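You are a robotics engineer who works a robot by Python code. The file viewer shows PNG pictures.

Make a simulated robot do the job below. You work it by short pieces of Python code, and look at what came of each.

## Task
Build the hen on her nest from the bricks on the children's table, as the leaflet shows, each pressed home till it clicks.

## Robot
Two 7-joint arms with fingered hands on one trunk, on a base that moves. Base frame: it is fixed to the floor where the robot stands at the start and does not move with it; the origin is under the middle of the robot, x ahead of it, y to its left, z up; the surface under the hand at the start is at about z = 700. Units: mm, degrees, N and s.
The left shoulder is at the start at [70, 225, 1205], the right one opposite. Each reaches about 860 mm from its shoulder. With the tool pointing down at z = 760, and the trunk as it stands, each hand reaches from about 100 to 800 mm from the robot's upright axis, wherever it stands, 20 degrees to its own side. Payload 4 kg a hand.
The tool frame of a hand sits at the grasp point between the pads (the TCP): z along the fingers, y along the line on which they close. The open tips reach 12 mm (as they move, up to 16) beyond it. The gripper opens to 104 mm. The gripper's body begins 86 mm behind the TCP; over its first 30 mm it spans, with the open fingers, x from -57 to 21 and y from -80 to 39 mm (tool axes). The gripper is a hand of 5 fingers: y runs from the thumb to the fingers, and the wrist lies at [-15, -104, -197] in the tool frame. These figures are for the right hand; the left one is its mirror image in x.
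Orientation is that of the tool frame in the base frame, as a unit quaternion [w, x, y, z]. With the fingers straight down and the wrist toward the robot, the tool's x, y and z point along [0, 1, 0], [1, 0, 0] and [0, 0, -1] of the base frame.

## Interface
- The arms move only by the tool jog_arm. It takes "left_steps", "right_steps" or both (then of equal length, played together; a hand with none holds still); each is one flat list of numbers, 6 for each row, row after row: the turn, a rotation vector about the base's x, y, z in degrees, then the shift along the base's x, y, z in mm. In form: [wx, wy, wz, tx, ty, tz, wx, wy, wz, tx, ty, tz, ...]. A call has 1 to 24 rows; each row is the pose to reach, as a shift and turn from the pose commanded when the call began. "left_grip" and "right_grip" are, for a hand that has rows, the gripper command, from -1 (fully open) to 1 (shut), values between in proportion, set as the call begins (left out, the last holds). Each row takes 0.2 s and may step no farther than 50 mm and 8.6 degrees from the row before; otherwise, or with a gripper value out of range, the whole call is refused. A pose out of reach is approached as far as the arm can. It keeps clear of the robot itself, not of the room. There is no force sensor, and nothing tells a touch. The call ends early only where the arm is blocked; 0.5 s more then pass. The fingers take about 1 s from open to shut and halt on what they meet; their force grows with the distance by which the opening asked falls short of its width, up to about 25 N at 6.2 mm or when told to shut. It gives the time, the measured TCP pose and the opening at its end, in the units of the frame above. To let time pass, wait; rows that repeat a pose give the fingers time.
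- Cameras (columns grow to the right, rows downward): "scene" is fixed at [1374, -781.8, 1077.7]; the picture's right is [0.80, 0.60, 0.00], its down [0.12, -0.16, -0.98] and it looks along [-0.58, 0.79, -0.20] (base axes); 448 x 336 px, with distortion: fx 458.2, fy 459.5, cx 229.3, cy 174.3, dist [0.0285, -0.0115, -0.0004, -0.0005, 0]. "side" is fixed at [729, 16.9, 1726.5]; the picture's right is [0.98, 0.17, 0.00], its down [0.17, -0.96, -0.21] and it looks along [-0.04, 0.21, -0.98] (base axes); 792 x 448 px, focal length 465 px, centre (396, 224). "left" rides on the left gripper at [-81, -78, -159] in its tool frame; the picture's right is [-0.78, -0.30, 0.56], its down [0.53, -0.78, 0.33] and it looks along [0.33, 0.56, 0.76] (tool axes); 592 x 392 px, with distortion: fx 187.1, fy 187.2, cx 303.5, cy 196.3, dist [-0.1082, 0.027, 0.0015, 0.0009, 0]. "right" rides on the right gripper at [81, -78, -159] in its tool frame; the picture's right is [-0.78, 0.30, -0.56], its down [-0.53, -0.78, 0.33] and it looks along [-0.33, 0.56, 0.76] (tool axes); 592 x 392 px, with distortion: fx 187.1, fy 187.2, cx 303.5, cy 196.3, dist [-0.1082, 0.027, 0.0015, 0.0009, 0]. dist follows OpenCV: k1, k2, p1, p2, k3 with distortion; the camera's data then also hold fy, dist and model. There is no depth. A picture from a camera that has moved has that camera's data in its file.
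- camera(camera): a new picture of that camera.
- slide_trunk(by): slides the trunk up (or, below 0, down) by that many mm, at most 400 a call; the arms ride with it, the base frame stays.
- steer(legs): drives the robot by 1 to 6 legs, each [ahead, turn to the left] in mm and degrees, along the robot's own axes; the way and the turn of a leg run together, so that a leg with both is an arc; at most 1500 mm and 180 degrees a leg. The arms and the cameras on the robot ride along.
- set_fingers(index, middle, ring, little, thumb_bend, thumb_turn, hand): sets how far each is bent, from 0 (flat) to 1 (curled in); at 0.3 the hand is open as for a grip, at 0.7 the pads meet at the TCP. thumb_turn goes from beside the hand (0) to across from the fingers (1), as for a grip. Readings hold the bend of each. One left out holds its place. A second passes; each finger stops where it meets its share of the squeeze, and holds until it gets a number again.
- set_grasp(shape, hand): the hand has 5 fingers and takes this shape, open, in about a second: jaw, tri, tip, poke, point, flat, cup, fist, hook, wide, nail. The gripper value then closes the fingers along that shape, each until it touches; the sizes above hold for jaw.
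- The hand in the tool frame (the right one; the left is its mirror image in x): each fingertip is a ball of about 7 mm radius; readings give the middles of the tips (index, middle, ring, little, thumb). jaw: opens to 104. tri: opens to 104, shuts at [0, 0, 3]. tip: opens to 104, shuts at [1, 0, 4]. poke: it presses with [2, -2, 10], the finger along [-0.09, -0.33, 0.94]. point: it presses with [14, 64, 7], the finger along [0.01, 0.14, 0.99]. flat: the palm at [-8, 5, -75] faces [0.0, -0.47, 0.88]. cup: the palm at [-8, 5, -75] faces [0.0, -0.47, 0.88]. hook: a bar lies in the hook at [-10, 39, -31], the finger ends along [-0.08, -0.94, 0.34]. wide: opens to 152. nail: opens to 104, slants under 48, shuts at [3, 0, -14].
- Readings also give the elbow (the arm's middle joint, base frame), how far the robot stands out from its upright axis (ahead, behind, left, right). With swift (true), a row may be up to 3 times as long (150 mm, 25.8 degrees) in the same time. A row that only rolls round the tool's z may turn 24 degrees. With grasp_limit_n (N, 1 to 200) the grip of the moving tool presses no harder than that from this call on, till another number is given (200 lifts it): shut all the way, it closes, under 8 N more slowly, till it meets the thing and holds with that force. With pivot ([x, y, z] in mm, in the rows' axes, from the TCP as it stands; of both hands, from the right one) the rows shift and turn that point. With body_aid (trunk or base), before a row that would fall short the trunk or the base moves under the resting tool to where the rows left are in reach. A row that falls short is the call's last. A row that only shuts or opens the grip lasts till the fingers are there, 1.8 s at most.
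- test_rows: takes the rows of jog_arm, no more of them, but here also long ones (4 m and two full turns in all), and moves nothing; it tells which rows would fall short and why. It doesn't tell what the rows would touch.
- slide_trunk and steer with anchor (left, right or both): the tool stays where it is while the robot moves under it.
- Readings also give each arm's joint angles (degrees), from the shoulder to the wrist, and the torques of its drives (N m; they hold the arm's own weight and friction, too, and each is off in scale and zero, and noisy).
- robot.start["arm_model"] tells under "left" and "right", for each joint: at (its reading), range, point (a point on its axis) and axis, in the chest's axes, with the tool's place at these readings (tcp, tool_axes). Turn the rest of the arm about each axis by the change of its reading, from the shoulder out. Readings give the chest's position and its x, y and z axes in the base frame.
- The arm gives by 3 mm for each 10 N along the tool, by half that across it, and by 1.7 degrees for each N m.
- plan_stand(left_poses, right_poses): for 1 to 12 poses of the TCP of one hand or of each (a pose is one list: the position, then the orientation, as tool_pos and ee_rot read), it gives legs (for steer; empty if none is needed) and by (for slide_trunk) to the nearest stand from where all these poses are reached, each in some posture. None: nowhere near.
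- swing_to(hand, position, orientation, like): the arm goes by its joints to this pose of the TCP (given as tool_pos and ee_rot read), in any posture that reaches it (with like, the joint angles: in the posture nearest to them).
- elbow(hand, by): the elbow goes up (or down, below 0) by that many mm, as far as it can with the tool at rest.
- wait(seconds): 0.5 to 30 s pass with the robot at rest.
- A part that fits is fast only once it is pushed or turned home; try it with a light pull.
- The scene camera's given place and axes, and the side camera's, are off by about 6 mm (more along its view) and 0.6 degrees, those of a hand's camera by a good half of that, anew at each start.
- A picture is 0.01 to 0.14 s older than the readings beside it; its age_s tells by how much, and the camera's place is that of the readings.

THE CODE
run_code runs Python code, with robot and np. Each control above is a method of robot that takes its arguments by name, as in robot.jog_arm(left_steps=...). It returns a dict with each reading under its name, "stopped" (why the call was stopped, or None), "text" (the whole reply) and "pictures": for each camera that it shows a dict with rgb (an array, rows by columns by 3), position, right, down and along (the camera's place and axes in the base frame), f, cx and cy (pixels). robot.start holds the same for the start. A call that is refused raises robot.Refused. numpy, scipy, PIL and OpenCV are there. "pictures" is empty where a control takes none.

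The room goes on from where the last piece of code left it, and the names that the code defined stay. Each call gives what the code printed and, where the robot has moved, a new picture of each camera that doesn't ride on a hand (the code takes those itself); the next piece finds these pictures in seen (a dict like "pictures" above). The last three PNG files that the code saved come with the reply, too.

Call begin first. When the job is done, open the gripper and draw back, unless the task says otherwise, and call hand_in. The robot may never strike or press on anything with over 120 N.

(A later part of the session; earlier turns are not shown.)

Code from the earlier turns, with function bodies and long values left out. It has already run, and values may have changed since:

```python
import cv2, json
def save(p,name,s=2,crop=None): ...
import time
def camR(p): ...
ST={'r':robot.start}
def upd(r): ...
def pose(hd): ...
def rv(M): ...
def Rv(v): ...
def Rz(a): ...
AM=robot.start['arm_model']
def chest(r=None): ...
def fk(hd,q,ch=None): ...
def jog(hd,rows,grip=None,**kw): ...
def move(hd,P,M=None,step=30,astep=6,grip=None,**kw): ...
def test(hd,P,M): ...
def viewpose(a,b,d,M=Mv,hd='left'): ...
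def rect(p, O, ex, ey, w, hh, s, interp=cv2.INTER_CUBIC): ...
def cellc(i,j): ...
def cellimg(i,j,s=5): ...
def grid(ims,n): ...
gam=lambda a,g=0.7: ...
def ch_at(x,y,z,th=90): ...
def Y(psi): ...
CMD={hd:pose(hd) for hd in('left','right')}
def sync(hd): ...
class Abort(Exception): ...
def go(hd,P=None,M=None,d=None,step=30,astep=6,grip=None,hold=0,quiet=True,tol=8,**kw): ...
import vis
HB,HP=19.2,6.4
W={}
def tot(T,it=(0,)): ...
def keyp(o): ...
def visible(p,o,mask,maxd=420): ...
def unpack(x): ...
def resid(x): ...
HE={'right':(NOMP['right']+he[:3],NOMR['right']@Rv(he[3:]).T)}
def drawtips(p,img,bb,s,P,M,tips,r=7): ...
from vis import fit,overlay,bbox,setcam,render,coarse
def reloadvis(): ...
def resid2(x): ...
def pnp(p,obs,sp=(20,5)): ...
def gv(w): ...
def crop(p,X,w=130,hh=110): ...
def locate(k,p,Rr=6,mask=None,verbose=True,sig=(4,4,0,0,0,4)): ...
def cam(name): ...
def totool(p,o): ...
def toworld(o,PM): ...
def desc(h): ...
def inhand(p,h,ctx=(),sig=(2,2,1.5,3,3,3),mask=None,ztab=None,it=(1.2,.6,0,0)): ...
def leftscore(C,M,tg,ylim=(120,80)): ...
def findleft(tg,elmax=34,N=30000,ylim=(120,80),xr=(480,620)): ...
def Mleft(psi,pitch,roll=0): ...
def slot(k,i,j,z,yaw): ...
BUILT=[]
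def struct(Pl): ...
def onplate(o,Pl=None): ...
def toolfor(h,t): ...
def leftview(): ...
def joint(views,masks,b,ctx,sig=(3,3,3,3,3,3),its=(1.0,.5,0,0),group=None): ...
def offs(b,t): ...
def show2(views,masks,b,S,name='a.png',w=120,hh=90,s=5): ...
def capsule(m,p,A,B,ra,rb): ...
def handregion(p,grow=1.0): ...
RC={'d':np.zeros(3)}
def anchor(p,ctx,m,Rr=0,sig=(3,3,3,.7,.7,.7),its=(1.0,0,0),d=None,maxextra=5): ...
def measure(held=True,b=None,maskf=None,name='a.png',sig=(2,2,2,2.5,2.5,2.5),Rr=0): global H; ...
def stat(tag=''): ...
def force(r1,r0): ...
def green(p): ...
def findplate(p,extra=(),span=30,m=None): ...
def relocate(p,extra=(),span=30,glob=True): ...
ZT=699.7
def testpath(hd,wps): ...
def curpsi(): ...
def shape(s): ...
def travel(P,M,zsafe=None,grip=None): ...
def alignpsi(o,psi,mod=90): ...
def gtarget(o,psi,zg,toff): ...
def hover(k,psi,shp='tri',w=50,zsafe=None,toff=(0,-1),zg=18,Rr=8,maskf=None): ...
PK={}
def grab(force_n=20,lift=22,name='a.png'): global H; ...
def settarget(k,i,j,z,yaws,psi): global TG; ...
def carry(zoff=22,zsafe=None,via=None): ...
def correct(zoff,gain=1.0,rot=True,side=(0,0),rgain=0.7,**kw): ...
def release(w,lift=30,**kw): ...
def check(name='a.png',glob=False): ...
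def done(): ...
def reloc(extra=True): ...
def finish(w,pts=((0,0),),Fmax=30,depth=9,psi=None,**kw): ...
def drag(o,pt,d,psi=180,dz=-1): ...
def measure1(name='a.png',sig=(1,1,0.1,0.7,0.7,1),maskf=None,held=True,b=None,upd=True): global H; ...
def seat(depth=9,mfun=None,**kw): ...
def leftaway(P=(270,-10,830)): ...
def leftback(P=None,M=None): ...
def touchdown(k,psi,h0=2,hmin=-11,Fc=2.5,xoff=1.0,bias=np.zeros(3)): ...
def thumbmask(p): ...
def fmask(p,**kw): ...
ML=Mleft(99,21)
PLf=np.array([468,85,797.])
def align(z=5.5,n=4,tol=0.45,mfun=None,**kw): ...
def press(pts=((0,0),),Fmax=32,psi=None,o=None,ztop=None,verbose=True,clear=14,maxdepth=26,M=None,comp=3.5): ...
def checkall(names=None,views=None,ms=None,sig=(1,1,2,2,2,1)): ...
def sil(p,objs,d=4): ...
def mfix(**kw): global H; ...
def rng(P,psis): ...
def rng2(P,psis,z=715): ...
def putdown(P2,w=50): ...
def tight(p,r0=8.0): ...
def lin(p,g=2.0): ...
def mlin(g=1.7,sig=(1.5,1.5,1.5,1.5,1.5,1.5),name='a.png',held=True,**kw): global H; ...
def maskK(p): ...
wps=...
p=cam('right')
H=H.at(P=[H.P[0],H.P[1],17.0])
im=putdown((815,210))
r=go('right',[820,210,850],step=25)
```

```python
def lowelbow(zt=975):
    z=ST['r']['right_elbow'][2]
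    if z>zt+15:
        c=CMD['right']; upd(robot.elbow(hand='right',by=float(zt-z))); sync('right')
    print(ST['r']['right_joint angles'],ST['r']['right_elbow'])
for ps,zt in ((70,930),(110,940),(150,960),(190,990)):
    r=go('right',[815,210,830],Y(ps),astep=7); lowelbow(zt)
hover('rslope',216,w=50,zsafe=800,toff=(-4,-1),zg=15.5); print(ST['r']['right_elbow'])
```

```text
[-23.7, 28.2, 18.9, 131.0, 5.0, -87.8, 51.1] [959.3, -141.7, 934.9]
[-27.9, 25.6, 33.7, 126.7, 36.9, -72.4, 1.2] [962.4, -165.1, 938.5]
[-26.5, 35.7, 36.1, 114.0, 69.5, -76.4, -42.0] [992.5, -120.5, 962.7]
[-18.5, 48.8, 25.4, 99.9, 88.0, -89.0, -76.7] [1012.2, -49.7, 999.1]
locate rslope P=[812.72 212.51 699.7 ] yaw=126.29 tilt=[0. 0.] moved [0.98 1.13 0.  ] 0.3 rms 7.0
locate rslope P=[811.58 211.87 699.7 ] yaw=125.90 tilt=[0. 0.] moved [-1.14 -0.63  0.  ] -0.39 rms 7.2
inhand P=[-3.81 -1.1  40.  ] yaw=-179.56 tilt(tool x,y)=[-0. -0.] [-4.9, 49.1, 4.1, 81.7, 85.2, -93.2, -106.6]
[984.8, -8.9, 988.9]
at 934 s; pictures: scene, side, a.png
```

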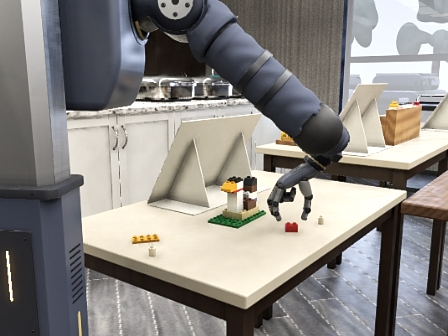

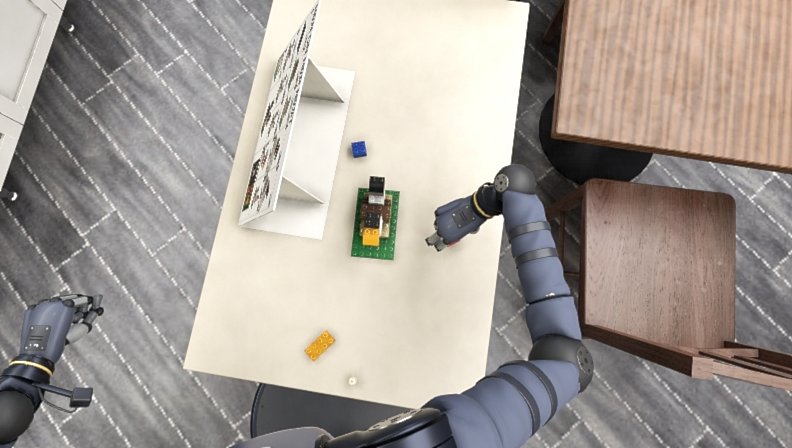

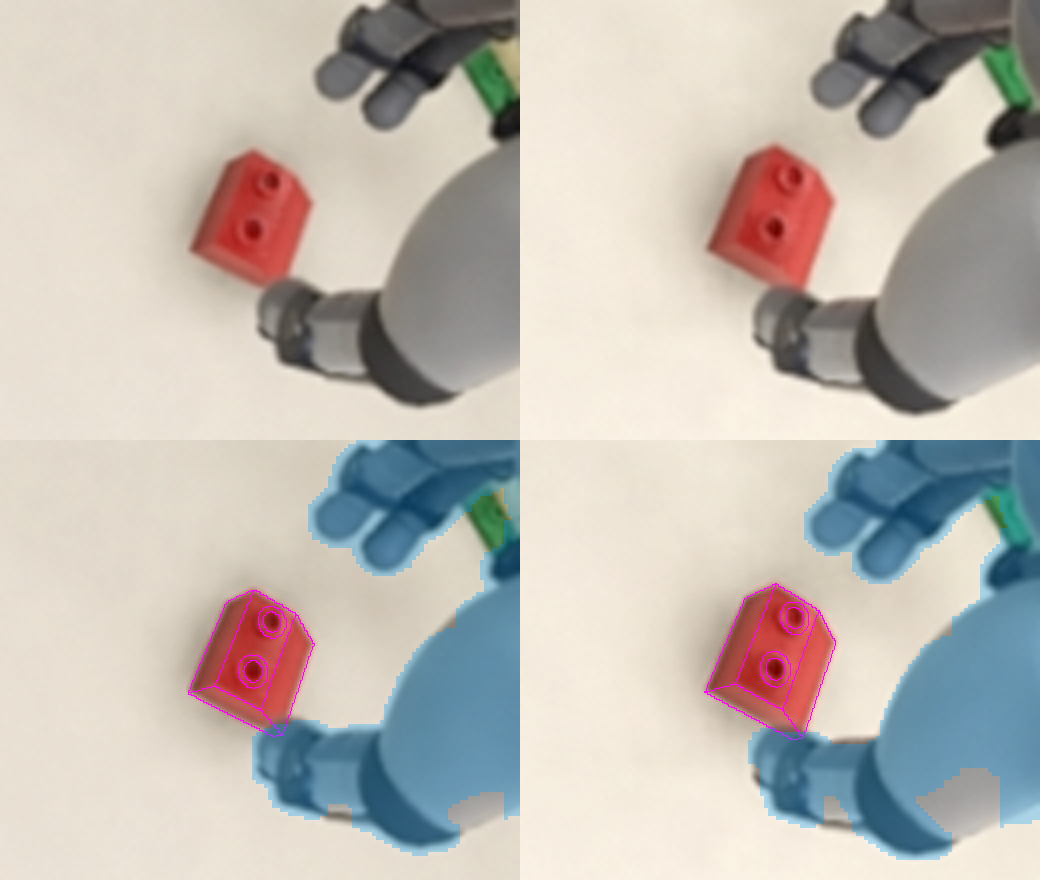

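```python
PK['toff']=(-3,-1); grab(name='b.png')
settarget('rslope',5.5,2.5,5*HB+2*HP,[180],185); carry(zoff=25,zsafe=880); lowelbow(985)
go('left',[300,0,860],ML); leftback(PLf+[0,0,15])
go('right',d=[0,0,-12],step=6); e=measure(Rr=4,maskf=maskK)
```

```text
locate rslope P=[812.54 212.66 699.7 ] yaw=126.06 tilt=[0. 0.] moved [0.97 0.78 0.  ] 0.16 rms 8.3
before inhand P=[-2.68 -1.28 14.84] yaw=179.73 tilt(tool x,y)=[ 0.07 -0.04]
w 24.3 [ 8.5 20.   4.4] [-9.1 20.3  3.8] [  0.  -20.1   3.2]
inhand P=[-2.87  0.11 14.27] yaw=178.33 tilt(tool x,y)=[-0.13 -1.36] rms 9.0 sd [0.36 0.12 0.5  0.47 0.58 0.52]
target rslope P=[ 16.    0.  115.2] yaw=180.00 tilt=[0. 0.] (np.float64(1.6769944972961768), 180)
[2.9, 49.8, -5.7, 113.4, 75.0, -76.4, -41.4] [969.7, 16.6, 989.2]
[2.9, 49.8, -5.7, 113.4, 75.0, -76.4, -41.4] [969.7, 16.6, 989.2]
off xyz [0.85 2.13 9.74] rot [ 1.57 -1.49 -1.72] | views [ 1.09  1.72 10.67] [0.92 2.19 9.62] rms 11 20 | anch [-1.03 -0.06  1.01] [-0.43 -6.12  0.32] rms 8 17 | t 50
    inhand P=[-4.22 -0.12 16.45] yaw=-179.91 tilt(tool x,y)=[1.09 0.14] read-cmd [-0.57  1.47 -0.46] w 24.8
at 947 s; pictures: scene, side, b.png, a.png
```

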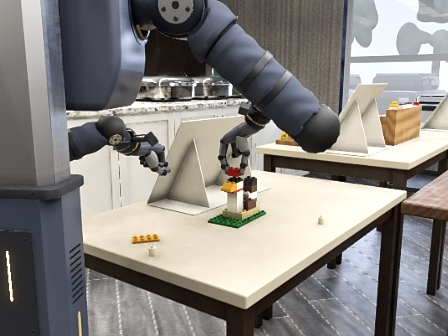

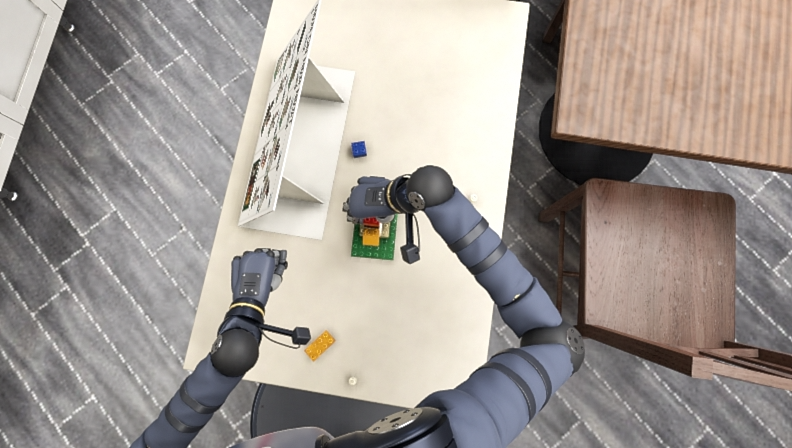

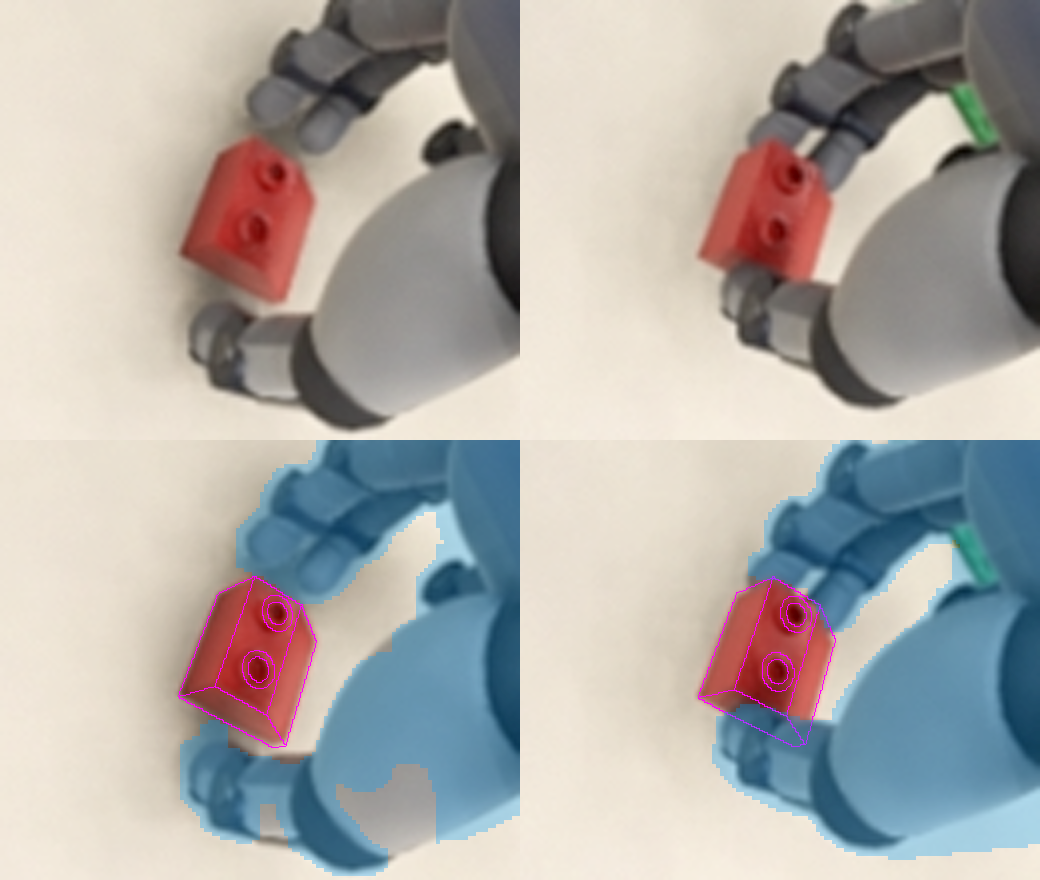

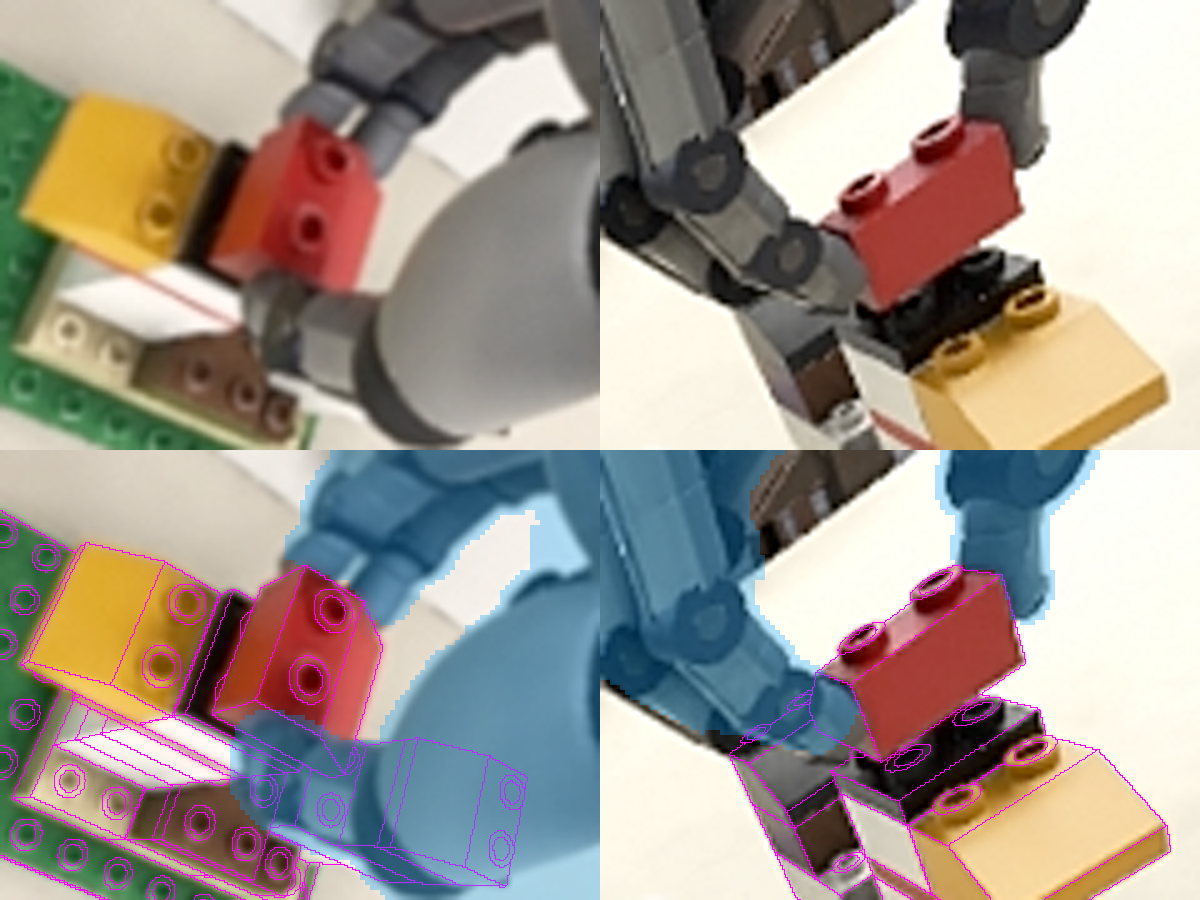

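```python
ok=align(maskf=maskK,sig=(1.5,1.5,1.5,1.2,1.2,1.2)); print(ok)
if ok: e=seat(9.5,maskf=maskK,sig=(1.5,1.5,1.5,1.2,1.2,1.2))
```

```text
off xyz [0.12 0.28 5.4 ] rot [ 0.8  -0.62 -0.67] | views [0.16 0.03 6.01] [0.42 0.77 5.05] rms 10 18 | anch [ 0.04 -0.5   1.71] [0.04 0.02 0.05] rms 7 15 | t 23
    inhand P=[-4.11 -0.37 16.12] yaw=-179.95 tilt(tool x,y)=[1.18 0.43] read-cmd [0.61 0.67 0.3 ] w 24.8
True
seat F [ 2.17  0.79 16.34] err [-0.89 -0.53  7.59]
off xyz [-0.08  0.24 -0.08] rot [1.25 0.17 0.55] | views [-0.2   0.23  0.14] [-0.07  0.14 -0.1 ] rms 12 15 | anch [-0.74 -0.32  1.51] [-0.31  0.26 -0.29] rms 8 14 | t 25
    inhand P=[-4.19 -0.12 15.67] yaw=179.20 tilt(tool x,y)=[ 1.86 -0.33] read-cmd [-0.39  0.57  2.8 ] w 24.7
at 950 s; pictures: scene, side, a.png
```

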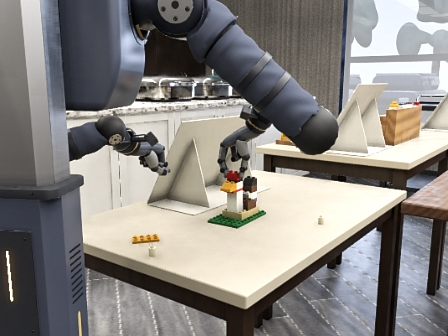

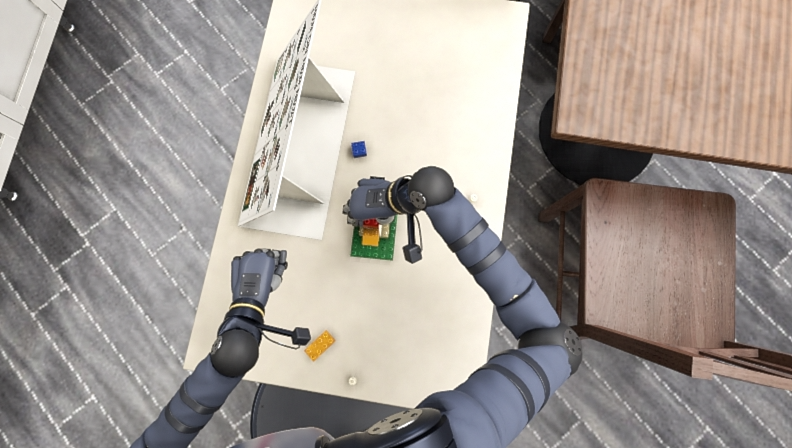

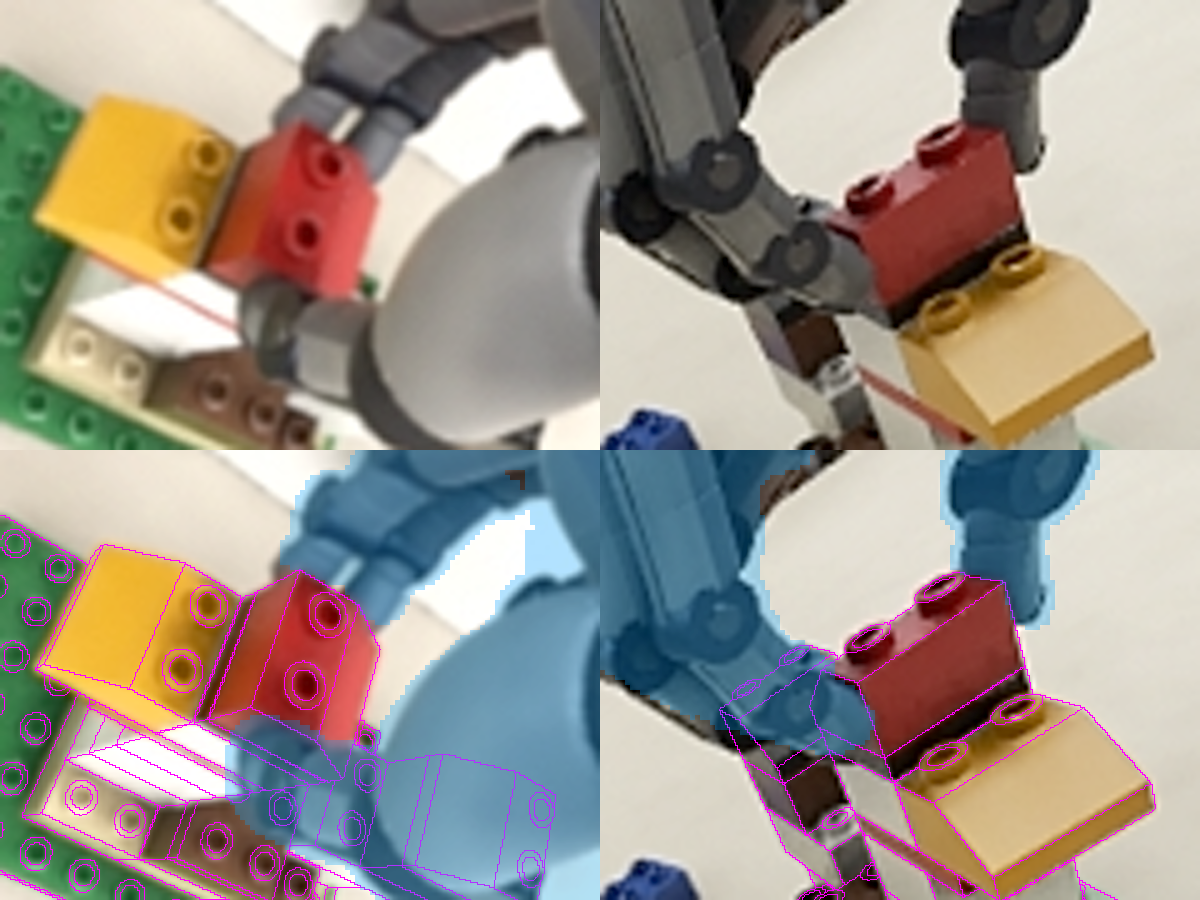

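```python
go('right',d=[0,0,1.5],step=1.5,tol=20)
e=release(44,lift=42,maskf=maskK,sig=(1,1,1.5,1.5,1.5,1.5)); checkall(['w22d','oslope','kplate','rslope'])
```

```text
off xyz [-0.06  0.1  -0.31] rot [ 0.9   0.54 -0.15] | views [-0.32  0.32 -0.94] [-0.07  0.04 -0.27] rms 8 14 | anch [-0.12 -1.43  0.82] [ 0.22 -0.93  0.01] rms 9 12 | t 29
  w22d    [ 0.02  0.6  -0.24  0.61  0.46  0.05] sd z 0.20
  oslope  [-0.14 -0.24 -0.08 -1.54  0.77  0.6 ] sd z 0.07
  kplate  [-0.2   0.04 -0.18  0.97  1.72 -0.46] sd z 0.23
  rslope  [-0.11  0.08 -0.32  0.84  0.64  0.01] sd z 0.09
at 955 s; pictures: scene, side, a.png
```

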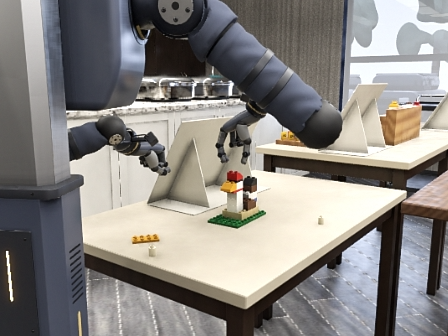

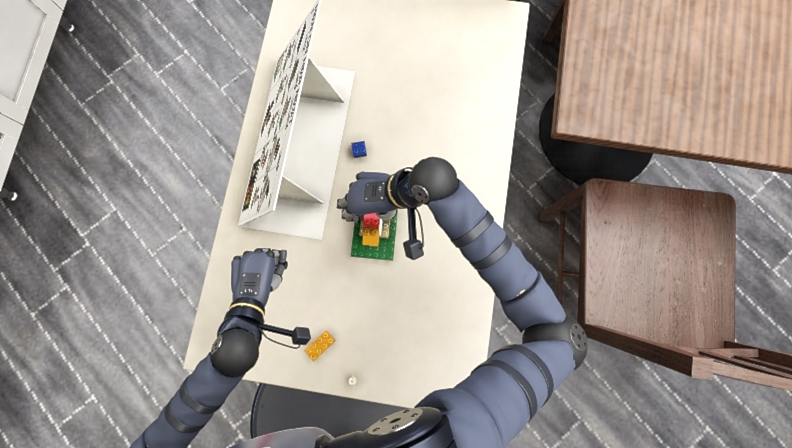

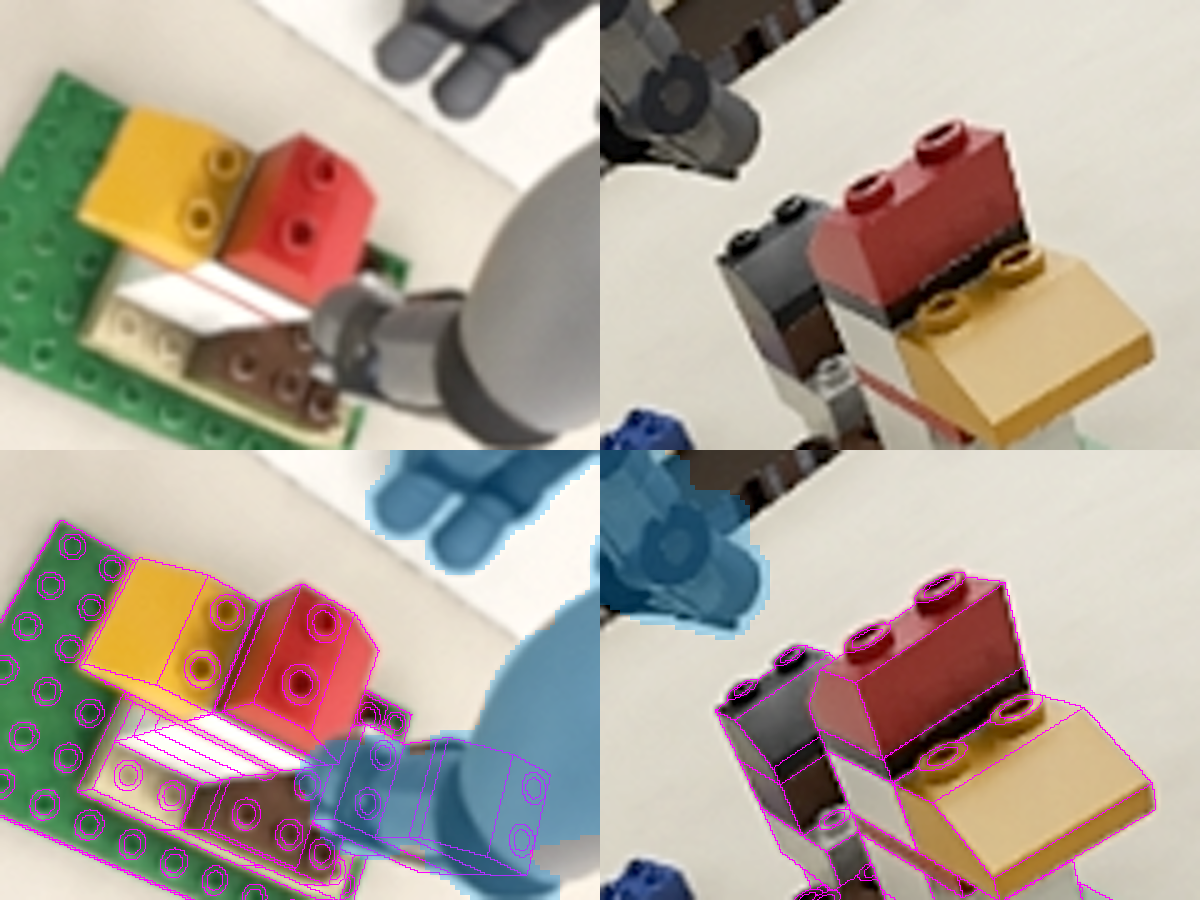

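```python
done(); print(HE.keys(), HE['left'] if 'left' in HE else None)
def YL(psi,th):
    M=Y(psi); return M@Rv([0,th,0])
M=YL(0,35); print(M, M@np.array([0,0,-100.]))
print(W['plate'],RC['d'], W['egg1'].H, W['egg1'].kind)
for j in (1,4): print(onplate(slot('egg1',8,j,0,0)))
print({k:v for k,v in ST['r'].items() if 'chest' in k or 'trunk' in k or 'base' in k or 'stand' in k})
```

```text
['tanA', 'tanB', 'tanC', 'w22a', 'w24', 'b13a', 'b13b', 'bplate', 'w23', 'w22b', 'b22', 'w22c', 'kslope', 'rplate', 'w22d', 'oslope', 'kplate', 'rslope']
dict_keys(['right', 'left']) (array([ -75.36,  -87.51, -158.72]), array([[-0.78, -0.3 ,  0.55],
       [ 0.54, -0.77,  0.33],
       [ 0.32,  0.56,  0.76]]))
[[ 0.    1.    0.  ]
 [ 0.82  0.    0.57]
 [ 0.57  0.   -0.82]] [  0.   -57.36  81.92]
plate P=[640.48 215.21 697.11] yaw=-85.01 tilt=[0. 0.] [-0.12 -1.43  0.82] 19.2 round
egg1 P=[621.45 157.34 703.51] yaw=-85.01 tilt=[0. 0.]
egg1 P=[669.26 161.51 703.51] yaw=-85.01 tilt=[0. 0.]
{'trunk travel left (down, up)': [-700.0, 240.0], 'stands out': [487.0, 270.0, 332.0, 557.0], 'chest position': [608.2, -308.8, 1205.6], 'chest axes': [[-0.5003, 0.8659, -0.0001], [-0.8659, -0.5003, 0.0001], [0.0, 0.0001, 1.0]]}
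at 955 s; pictures: none, as the robot has not moved
```

```python
from scipy.optimize import least_squares
def ik(hd,P,M,ch=None,q0s=None,n=6,seed=0):
    rg=np.array(AM[hd]['range']); mid=rg.mean(1); half=(rg[:,1]-rg[:,0])/2; rs=np.random.RandomState(seed); out=[]
    q0s=q0s or [np.array([0,15,10,115,-20,-95,65.]),np.array([10,10,-40,105,-25,-85,70.]),np.array([35,70,-80,115,30,-90,140.])]
    for q0 in q0s:
        def f(q):
            p,m,pts=fk(hd,q,ch); mg=half-abs(q-mid)
            return np.r_[(p-P),3*rv(m@M.T),0.05*np.maximum(0,35-mg)]
        s=least_squares(f,np.clip(q0,rg[:,0]+1,rg[:,1]-1),bounds=(rg[:,0],rg[:,1]),max_nfev=40); q=s.x; p,m,pts=fk(hd,q,ch)
        out.append((np.linalg.norm(p-P)+3*np.linalg.norm(rv(m@M.T)),(half-abs(q-mid)).min(),q,pts[3]))
    return out
c0,CR0=chest(); t0=time.time()
for nm,P,pss in (('j1',(621,157,718),(5,20)),('j4',(669,161,718),(5,20,35))):
  for ps in pss:
    for th in (40,):
      for dz in (0,120):
        o=ik('right',np.array(P,float),YL(ps,th),(c0+[0,0,dz],CR0)); 
        print(nm,ps,th,dz,' || '.join('err %.0f mg %.0f q %s el %s'%(a,b,np.round(q).astype(int),np.round(e_).astype(int)) for a,b,q,e_ in (o[0],o[2])))
print(time.time()-t0)
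```

```text
j1 5 40 0 err 0 mg 18 q [-12  -5 -19  99 -61 -92 146] el [ 762 -194  880] || err 0 mg 20 q [-10  -2 -22  99 -58 -95 148] el [ 774 -180  878]
j1 5 40 120 err 0 mg 6 q [ -6  -5 -19  71 -60 -80 166] el [ 746 -164  997] || err 0 mg 6 q [ -6  -5 -19  71 -60 -80 166] el [ 746 -164  997]
j1 20 40 0 err 0 mg 28 q [-16   5 -24 106 -54 -85 141] el [ 822 -189  884] || err 0 mg 27 q [-14   9 -28 106 -51 -88 144] el [ 835 -170  884]
j1 20 40 120 err 0 mg 14 q [-12   0 -20  78 -61 -69 158] el [ 787 -182  999] || err 0 mg 13 q [-11   1 -22  78 -60 -70 159] el [ 792 -176  998]
j4 5 40 0 err 0 mg 22 q [-16  -1 -16 105 -57 -89 145] el [ 796 -204  883] || err 0 mg 18 q [-13   8 -24 105 -50 -97 151] el [ 830 -165  882]
j4 5 40 120 err 0 mg 10 q [-11  -2 -13  77 -60 -76 162] el [ 774 -182  998] || err 0 mg 10 q [-11  -2 -13  77 -60 -76 162] el [ 774 -182  998]
j4 20 40 0 err 0 mg 31 q [-21   9 -19 110 -51 -81 141] el [ 857 -200  894] || err 0 mg 17 q [-11  26 -37 110 -38 -96 155] el [ 908 -106  908]
j4 20 40 120 err 0 mg 17 q [-17   1 -13  83 -61 -63 155] el [ 810 -201 1004] || err 0 mg 17 q [-17   1 -13  83 -61 -63 155] el [ 810 -201 1004]
j4 35 40 0 err 0 mg 30 q [-27  13 -15 114 -47 -65 132] el [ 892 -216  910] || err 0 mg 21 q [-17  34 -36 114 -38 -82 151] el [ 950 -105  931]
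j4 35 40 120 err 0 mg 25 q [-22   5 -11  87 -61 -48 147] el [ 841 -215 1013] || err 0 mg 23 q [-21   8 -14  87 -59 -51 149] el [ 853 -203 1013]
4.2673256397247314
at 955 s; pictures: none, as the robot has not moved
```

```python
def modelpts():
    pts=[]
    for o in BUILT:
        t=onplate(o); a,b=t.nx*8,t.ny*8
        for x in np.linspace(-a,a,4*t.nx+1):
            for y in np.linspace(-b,b,4*t.ny+1):
                h=t.H+3.4 if t.kind!='slope' or x<=0 else t.H-(t.H-6)*x/a
                if abs(x)==a or abs(y)==b:
                    for z in np.linspace(0,h,5): pts.append(t.w([x,y,z]))
                else: pts.append(t.w([x,y,h]))
    return np.array(pts)
def segd(X,A,B,ra,rb):
    A=np.array(A,float);B=np.array(B,float); t=np.clip((X-A)@(B-A)/((B-A)@(B-A)+1e-9),0,1); return (np.linalg.norm(X-A-t[:,None]*(B-A),axis=1)-(ra+(rb-ra)*t)).min()
def boxd(X,lo,hi): return np.linalg.norm(np.maximum(0,np.maximum(np.array(lo)-X,X-np.array(hi))),axis=1).min()
def clear(P,M,op=6,MP=None):
    X=((modelpts() if MP is None else MP)-P)@M
    return dict(box=boxd(X,[-58,-68,-129],[24,65,-40]),index=min(segd(X,(2,12+op,4),(3,27+op,-12),8,9),segd(X,(3,27+op,-12),(5,45+op,-38),9,11)),thumb=min(segd(X,(0,-13-op,3),(0,-25-op,-20),9,12),segd(X,(0,-25-op,-20),(0,-40-op,-52),12,16)),
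      wrist=segd(X,(-15,-40,-130),(-15,-104,-197),45,45),cam=segd(X,(81,-78,-159),(10,-100,-190),30,20))
MP=modelpts()
for j,pss in ((1,(5,12,20)),(4,(5,20,35))):
    for ps in pss:
        for th in (35,42):
            t=onplate(slot('egg1',8,j,0,0)); print(j,ps,th,[{k:round(v) for k,v in clear(t.P+[0,0,14.8+dz],YL(ps,th),MP=MP).items()} for dz in (0,8)])
```

```text
1 5 35 [{'box': 9, 'index': 12, 'thumb': 16, 'wrist': 50, 'cam': 86}, {'box': 4, 'index': 12, 'thumb': 16, 'wrist': 53, 'cam': 90}]
1 5 42 [{'box': 16, 'index': 12, 'thumb': 16, 'wrist': 58, 'cam': 94}, {'box': 10, 'index': 12, 'thumb': 16, 'wrist': 59, 'cam': 98}]
1 12 35 [{'box': 5, 'index': 10, 'thumb': 18, 'wrist': 49, 'cam': 87}, {'box': 0, 'index': 10, 'thumb': 18, 'wrist': 51, 'cam': 92}]
1 12 42 [{'box': 12, 'index': 10, 'thumb': 18, 'wrist': 57, 'cam': 96}, {'box': 7, 'index': 10, 'thumb': 18, 'wrist': 58, 'cam': 99}]
1 20 35 [{'box': 0, 'index': 8, 'thumb': 20, 'wrist': 48, 'cam': 89}, {'box': 0, 'index': 8, 'thumb': 20, 'wrist': 50, 'cam': 93}]
1 20 42 [{'box': 8, 'index': 7, 'thumb': 20, 'wrist': 55, 'cam': 97}, {'box': 3, 'index': 7, 'thumb': 20, 'wrist': 56, 'cam': 101}]
4 5 35 [{'box': 9, 'index': 14, 'thumb': 13, 'wrist': 37, 'cam': 56}, {'box': 4, 'index': 15, 'thumb': 13, 'wrist': 40, 'cam': 62}]
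4 5 42 [{'box': 16, 'index': 14, 'thumb': 13, 'wrist': 46, 'cam': 67}, {'box': 10, 'index': 14, 'thumb': 13, 'wrist': 47, 'cam': 72}]
4 20 35 [{'box': 11, 'index': 10, 'thumb': 18, 'wrist': 44, 'cam': 65}, {'box': 6, 'index': 10, 'thumb': 18, 'wrist': 47, 'cam': 71}]
4 20 42 [{'box': 18, 'index': 10, 'thumb': 18, 'wrist': 53, 'cam': 77}, {'box': 12, 'index': 9, 'thumb': 18, 'wrist': 54, 'cam': 82}]
4 35 35 [{'box': 13, 'index': 5, 'thumb': 23, 'wrist': 47, 'cam': 75}, {'box': 8, 'index': 5, 'thumb': 23, 'wrist': 49, 'cam': 80}]
4 35 42 [{'box': 20, 'index': 5, 'thumb': 23, 'wrist': 55, 'cam': 87}, {'box': 14, 'index': 5, 'thumb': 23, 'wrist': 57, 'cam': 91}]
at 955 s; pictures: none, as the robot has not moved
```

```python
leftaway((170,-60,860))
go('right',[760,220,885],Y(165)); lowelbow(980); shape('tip')
for P,ps,zt in (((830,260,840),130,950),((840,280,820),85,930),((845,295,800),45,910)):
    r=go('right',P,Y(ps),astep=7,grip=gv(32)); lowelbow(zt)
E1=W['egg1'].P.copy()
print(testpath('right',[(E1+[0,0,70],YL(40,42)),(E1+[0,0,14],YL(40,42))]))
r=go('right',E1+[0,0,14.8]-YL(40,42)@[0,0,45],YL(40,42),astep=6); print(r['right_joint angles'],r['right_elbow'],r['right_fingertips'],r['right_width'])
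p=cam('right'); save(p,'b.png',2); im=locate('egg1',p,Rr=10,sig=(4,4,0,0,0,0)); save(im,'a.png',1)
```

```text
[-15.6, 44.4, 28.1, 115.3, 76.4, -84.2, -41.5] [997.6, -54.7, 980.1]
[-20.2, 34.9, 35.7, 112.1, 56.6, -74.9, -23.5] [975.7, -101.1, 949.7]
[-11.7, 21.7, 30.8, 116.5, 16.2, -79.4, 16.9] [905.5, -108.6, 906.8]
[0.6, 13.4, 24.4, 109.0, -16.5, -91.7, 48.7] [828.1, -75.0, 889.5]
['every row is in reach']
[-25.5, 12.4, 31.1, 105.7, 5.8, -37.2, 77.8] [900.8, -199.3, 911.1] [[-0.4, 23.2, 5.0], [-8.1, -2.8, -47.2], [-24.7, -6.4, -55.7], [-36.2, -8.7, -61.9], [0.6, -23.9, 2.3]] 31.6
locate egg1 P=[843.98 295.47 699.7 ] yaw=9.95 tilt=[0. 0.] moved [ -4.64 -13.26   0.  ] 0.0 rms 13.7
at 968 s; pictures: scene, side, b.png, a.png
```

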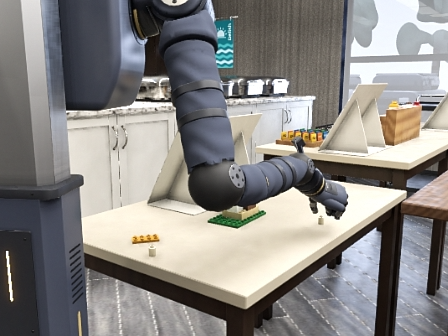

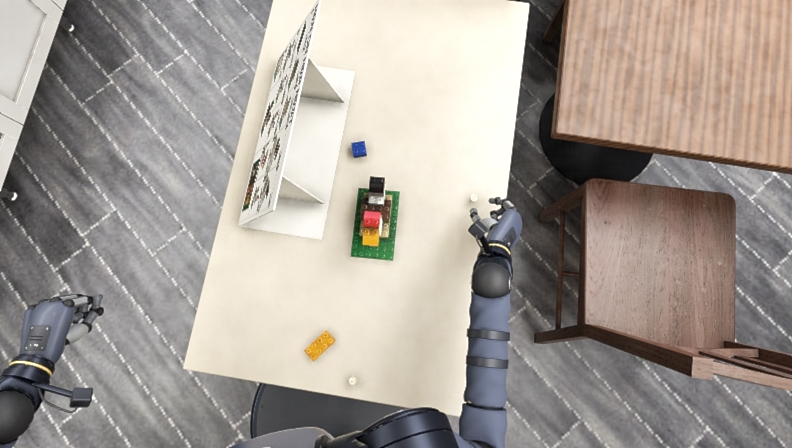

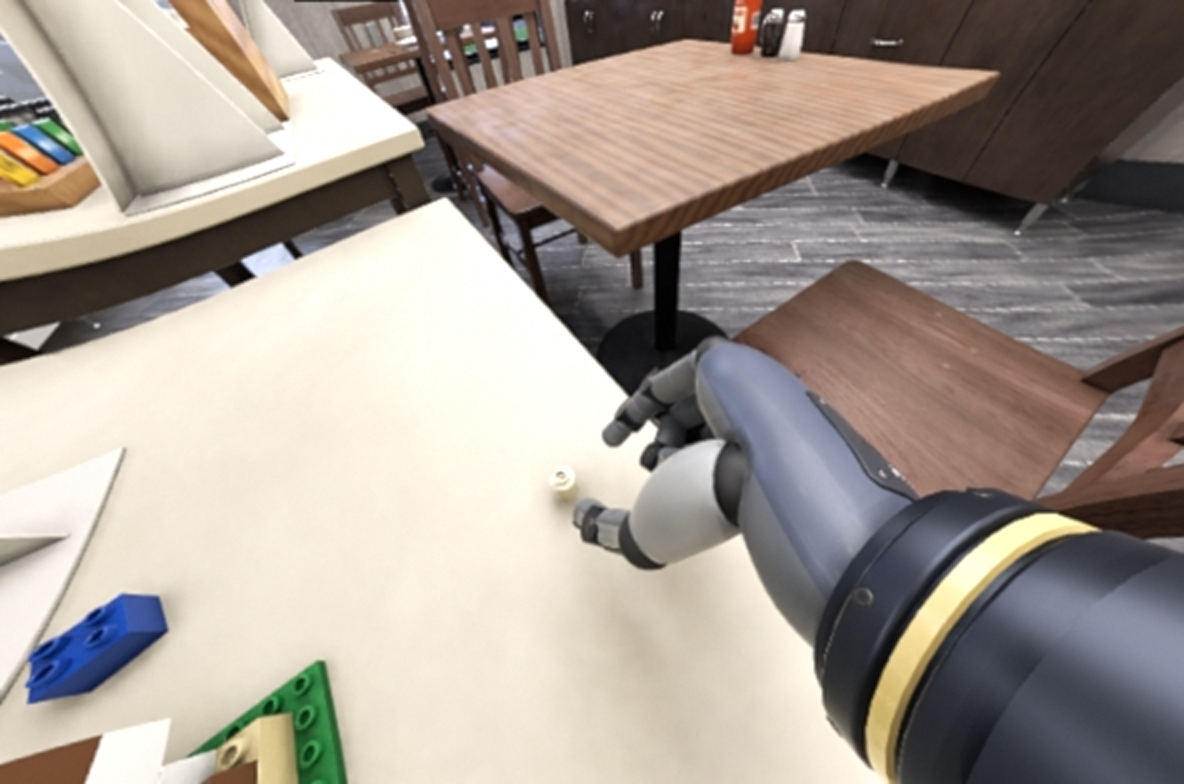

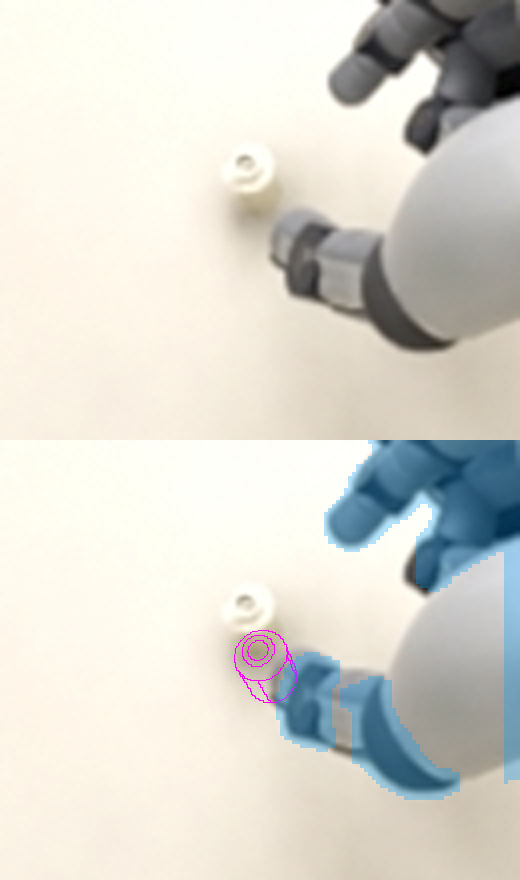

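```python
def ray(p,u,v):
    rm=vis.raymap(p); d=rm[int(round((v+.5)*3-.5)),int(round((u+.5)*3-.5))]@camR(p); return np.array(p['position']),d
def holefind(p,o,R=7):
    u,v=vis.proj(p,o.w([0,0,o.H+2.4]))[0]; g=p['rgb'].astype(np.float32).mean(2); d=cv2.GaussianBlur(g,(0,0),3.2)-cv2.GaussianBlur(g,(0,0),1.3)
    u0,v0=int(round(u)),int(round(v)); sub=d[v0-R:v0+R+1,u0-R:u0+R+1].copy(); sub[cv2.dilate(fmask(p).astype(np.uint8),np.ones((5,5)))[v0-R:v0+R+1,u0-R:u0+R+1]>0]=-99
    k=np.unravel_index(sub.argmax(),sub.shape); uu,vv=u0-R+k[1],v0-R+k[0]; w=np.maximum(d[vv-2:vv+3,uu-2:uu+3]-0.3*sub.max(),0); yy,xx=np.mgrid[-2:3,-2:3]
    return uu+(w*xx).sum()/w.sum(),vv+(w*yy).sum()/w.sum(),sub.max()
def locegg(k,p,R=7,z=None):
    o=W[k]; u,v,s=holefind(p,o,R); C,d=ray(p,u,v); z=o.P[2] if z is None else z; X=C+d*((z+o.H+2.4-C[2])/d[2]); o1=o.at(P=[X[0],X[1],z]); m=fmask(p)
    f=fit(p,[o1],sig=(1,1,0,0,0,0),ztab=ZT,mask=m,iters=(0,0,0),margin=2); W[k]=f['objs'][0]
    print('egg hole',o1.P,'fit',W[k].P,'moved',W[k].P-o.P,'s %.0f rms %.1f'%(s,f['rms']),'in tool',totool(p,W[k]).w([0,0,13]))
    return np.vstack(overlay(p,[W[k]],crop(p,W[k].P+[0,0,10],50,44),10,mask=m,gamma=2.0))
W['egg1']=W['egg1'].at(P=E1); i1=locegg('egg1',p)
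ME=YL(40,42); EOFF=np.array([1.5,-0.5,3.8])
def eggtarget(k,M,back=0,hc=13): return W[k].P+[0,0,hc]-M@(EOFF+[0,0,back])
r=go('right',eggtarget('egg1',ME,22)-(p['tool'][0]-CMD['right'][0]),ME,step=8); p=cam('right'); i2=locegg('egg1',p); save(np.hstack([i1,i2]),'a.png',1)
sc=cam('scene'); save(sc,'b.png',6,crop=(280,170,380,240))
```

```text
egg hole [848.39 311.99 699.7 ] fit [848.08 310.15 699.7 ] moved [-0.54  1.42  0.  ] s 26 rms 7.8 in tool [-0.28  0.33 47.67]
egg hole [847.97 310.27 699.7 ] fit [847.7  308.76 699.7 ] moved [-0.38 -1.4   0.  ] s 36 rms 7.2 in tool [ 1.11 -0.2  24.82]
at 969 s; pictures: scene, side, a.png, b.png
```

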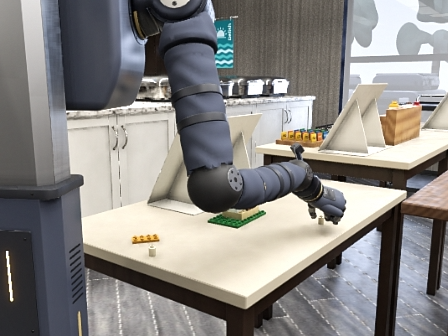

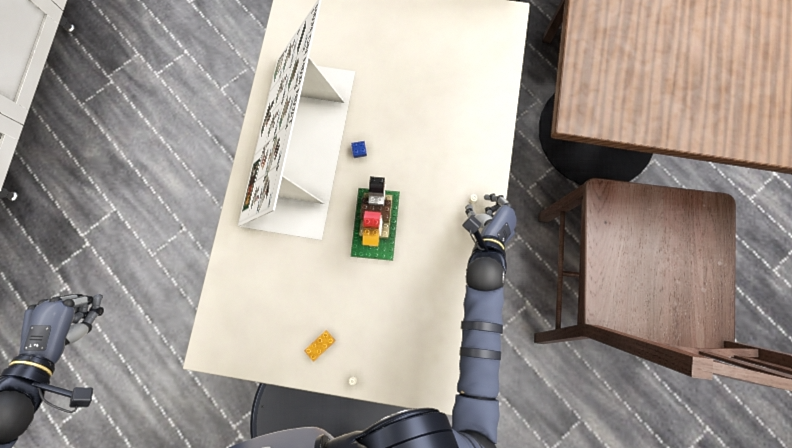

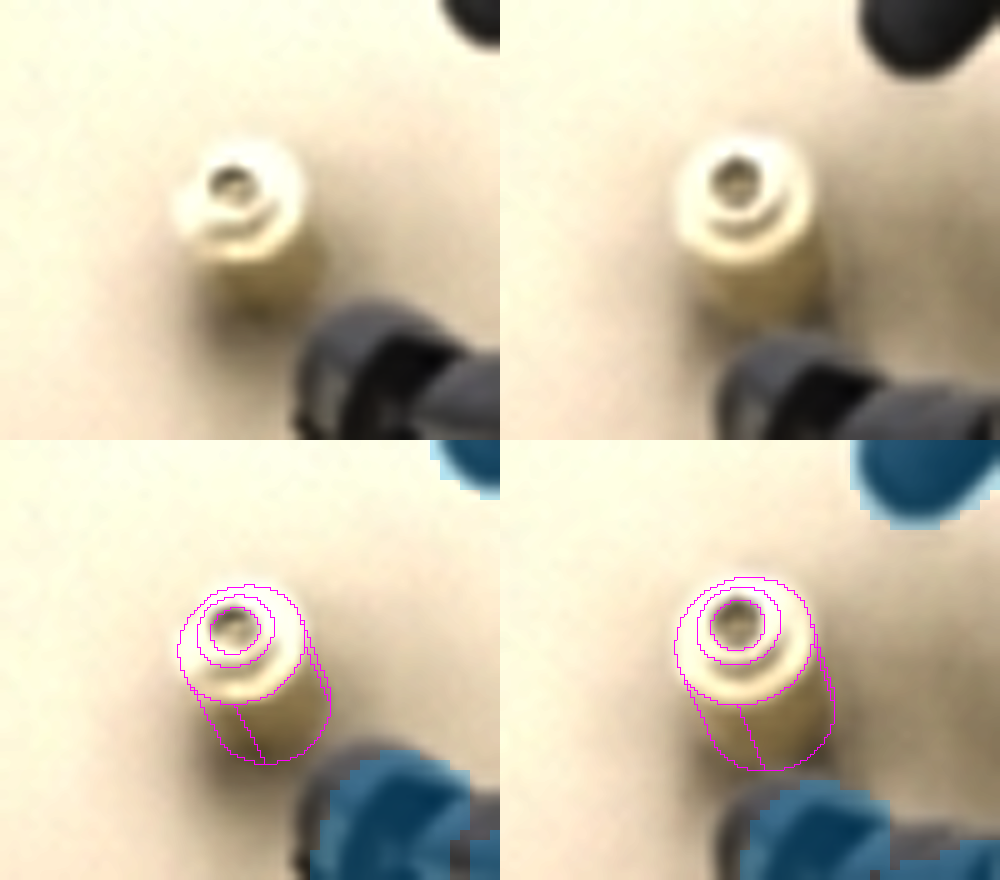

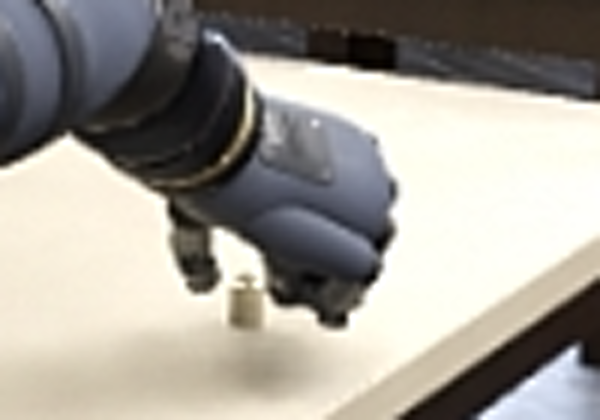

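```python
EOFF=np.array([1.0,-0.5,3.8]); bias=p['tool'][0]-CMD['right'][0]; r0=ST['r']
for bk in (14,8,4,0):
    r=go('right',eggtarget('egg1',ME,bk)-bias,ME,step=4); F=force(r,r0); print(bk,F,pose('right')[0]-CMD['right'][0])
    if F[2]>3.5: break
p=cam('right'); i1=locegg('egg1',p); save(i1,'a.png',1); sc=cam('scene'); save(sc,'b.png',6,crop=(280,170,380,240)); print(ST['r']['right_fingertips'])
```

```text
14 [-0.48  1.11 -1.74] [-0.27 -0.28 -1.  ]
8 [-0.36 -0.31  0.01] [-0.39 -0.76 -1.04]
4 [-0.07 -0.99 -0.11] [ 0.43 -0.41 -0.96]
0 [-0.49 -1.96  0.44] [ 1.05  1.14 -0.19]
egg hole [849.34 311.95 699.7 ] fit [848.86 310.39 699.7 ] moved [1.16 1.63 0.  ] s 36 rms 8.1 in tool [ 0.92 -0.76  3.58]
[[-0.4, 23.2, 5.0], [-8.1, -2.8, -47.2], [-24.7, -6.4, -55.7], [-36.2, -8.7, -61.9], [0.6, -23.9, 2.3]]
at 972 s; pictures: scene, side, a.png, b.png
```

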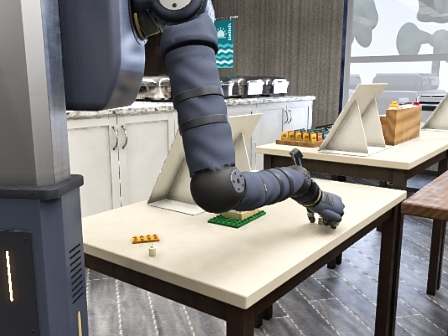

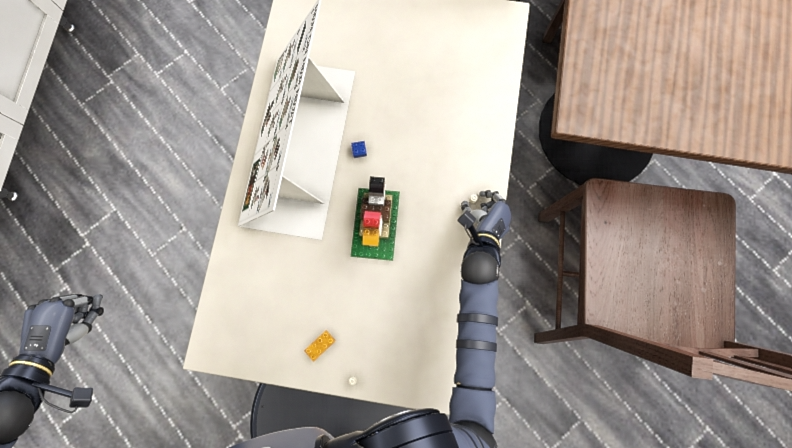

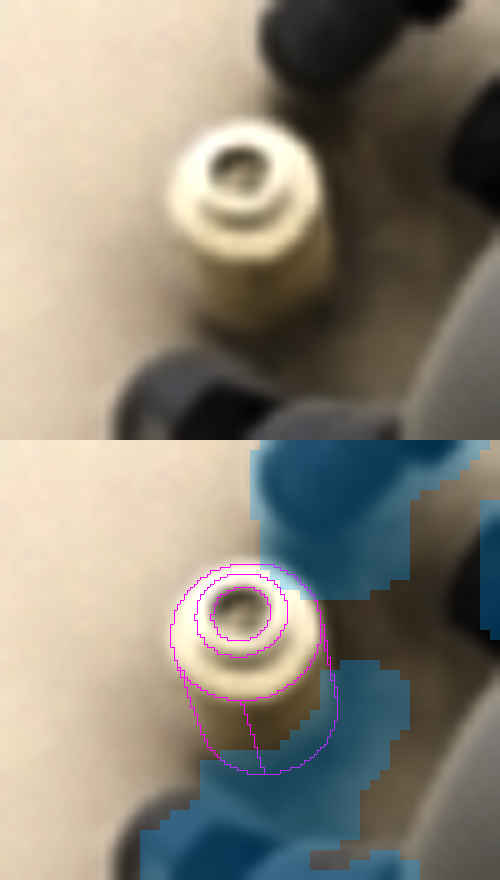

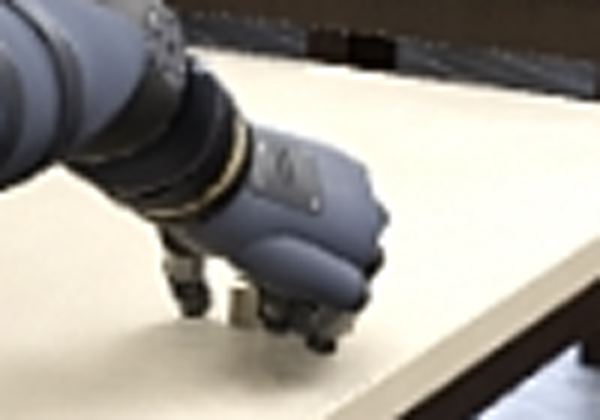

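```python
r=go('right',grip=1,grasp_limit_n=6,hold=1); upd(robot.wait(seconds=0.6)); print(ST['r']['right_width'],ST['r']['right_fingertips'])
p=cam('right'); i1=locegg('egg1',p)
r=go('right',grip=1,grasp_limit_n=13,hold=2); print(r['right_width'],r['right_fingertips'])
p=cam('right'); i2=locegg('egg1',p); H=totool(p,W['egg1']); HT=H; PE0=p
r=go('right',d=[0,0,20],step=5); print(r['right_width'],r['right_fingertips']); p=cam('right'); PE1=p
i3=np.vstack(overlay(p,[toworld(H,p['tool'])],crop(p,toworld(H,p['tool']).P+[0,0,10],50,44),10,mask=fmask(p),gamma=1.5))
save(np.hstack([i1,i2,i3]),'a.png',1); sc=cam('scene'); save(sc,'b.png',6,crop=(280,170,380,240))
```

```text
12.6 [[1.2, 10.9, 3.6], [-7.5, -3.7, -55.9], [-24.1, -7.4, -64.4], [-35.9, -6.5, -69.4], [0.3, -15.0, 2.3]]
egg hole [848.41 311.39 699.7 ] fit [848.1  309.79 699.7 ] moved [-0.75 -0.59  0.  ] s 20 rms 13.7 in tool [ 1.05 -1.9   3.72]
11.2 [[1.0, 9.5, 3.6], [-8.5, -2.9, -57.8], [-25.1, -5.2, -65.6], [-37.0, -6.5, -70.4], [0.6, -15.0, 3.0]]
egg hole [849.11 311.83 699.7 ] fit [848.62 310.17 699.7 ] moved [0.52 0.37 0.  ] s 20 rms 9.6 in tool [ 1.03 -1.28  3.7 ]
11.1 [[1.0, 9.5, 3.6], [-8.5, -2.9, -57.8], [-25.1, -5.2, -65.6], [-37.0, -6.5, -70.4], [0.6, -15.0, 3.0]]
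at 976 s; pictures: scene, side, a.png, b.png
```

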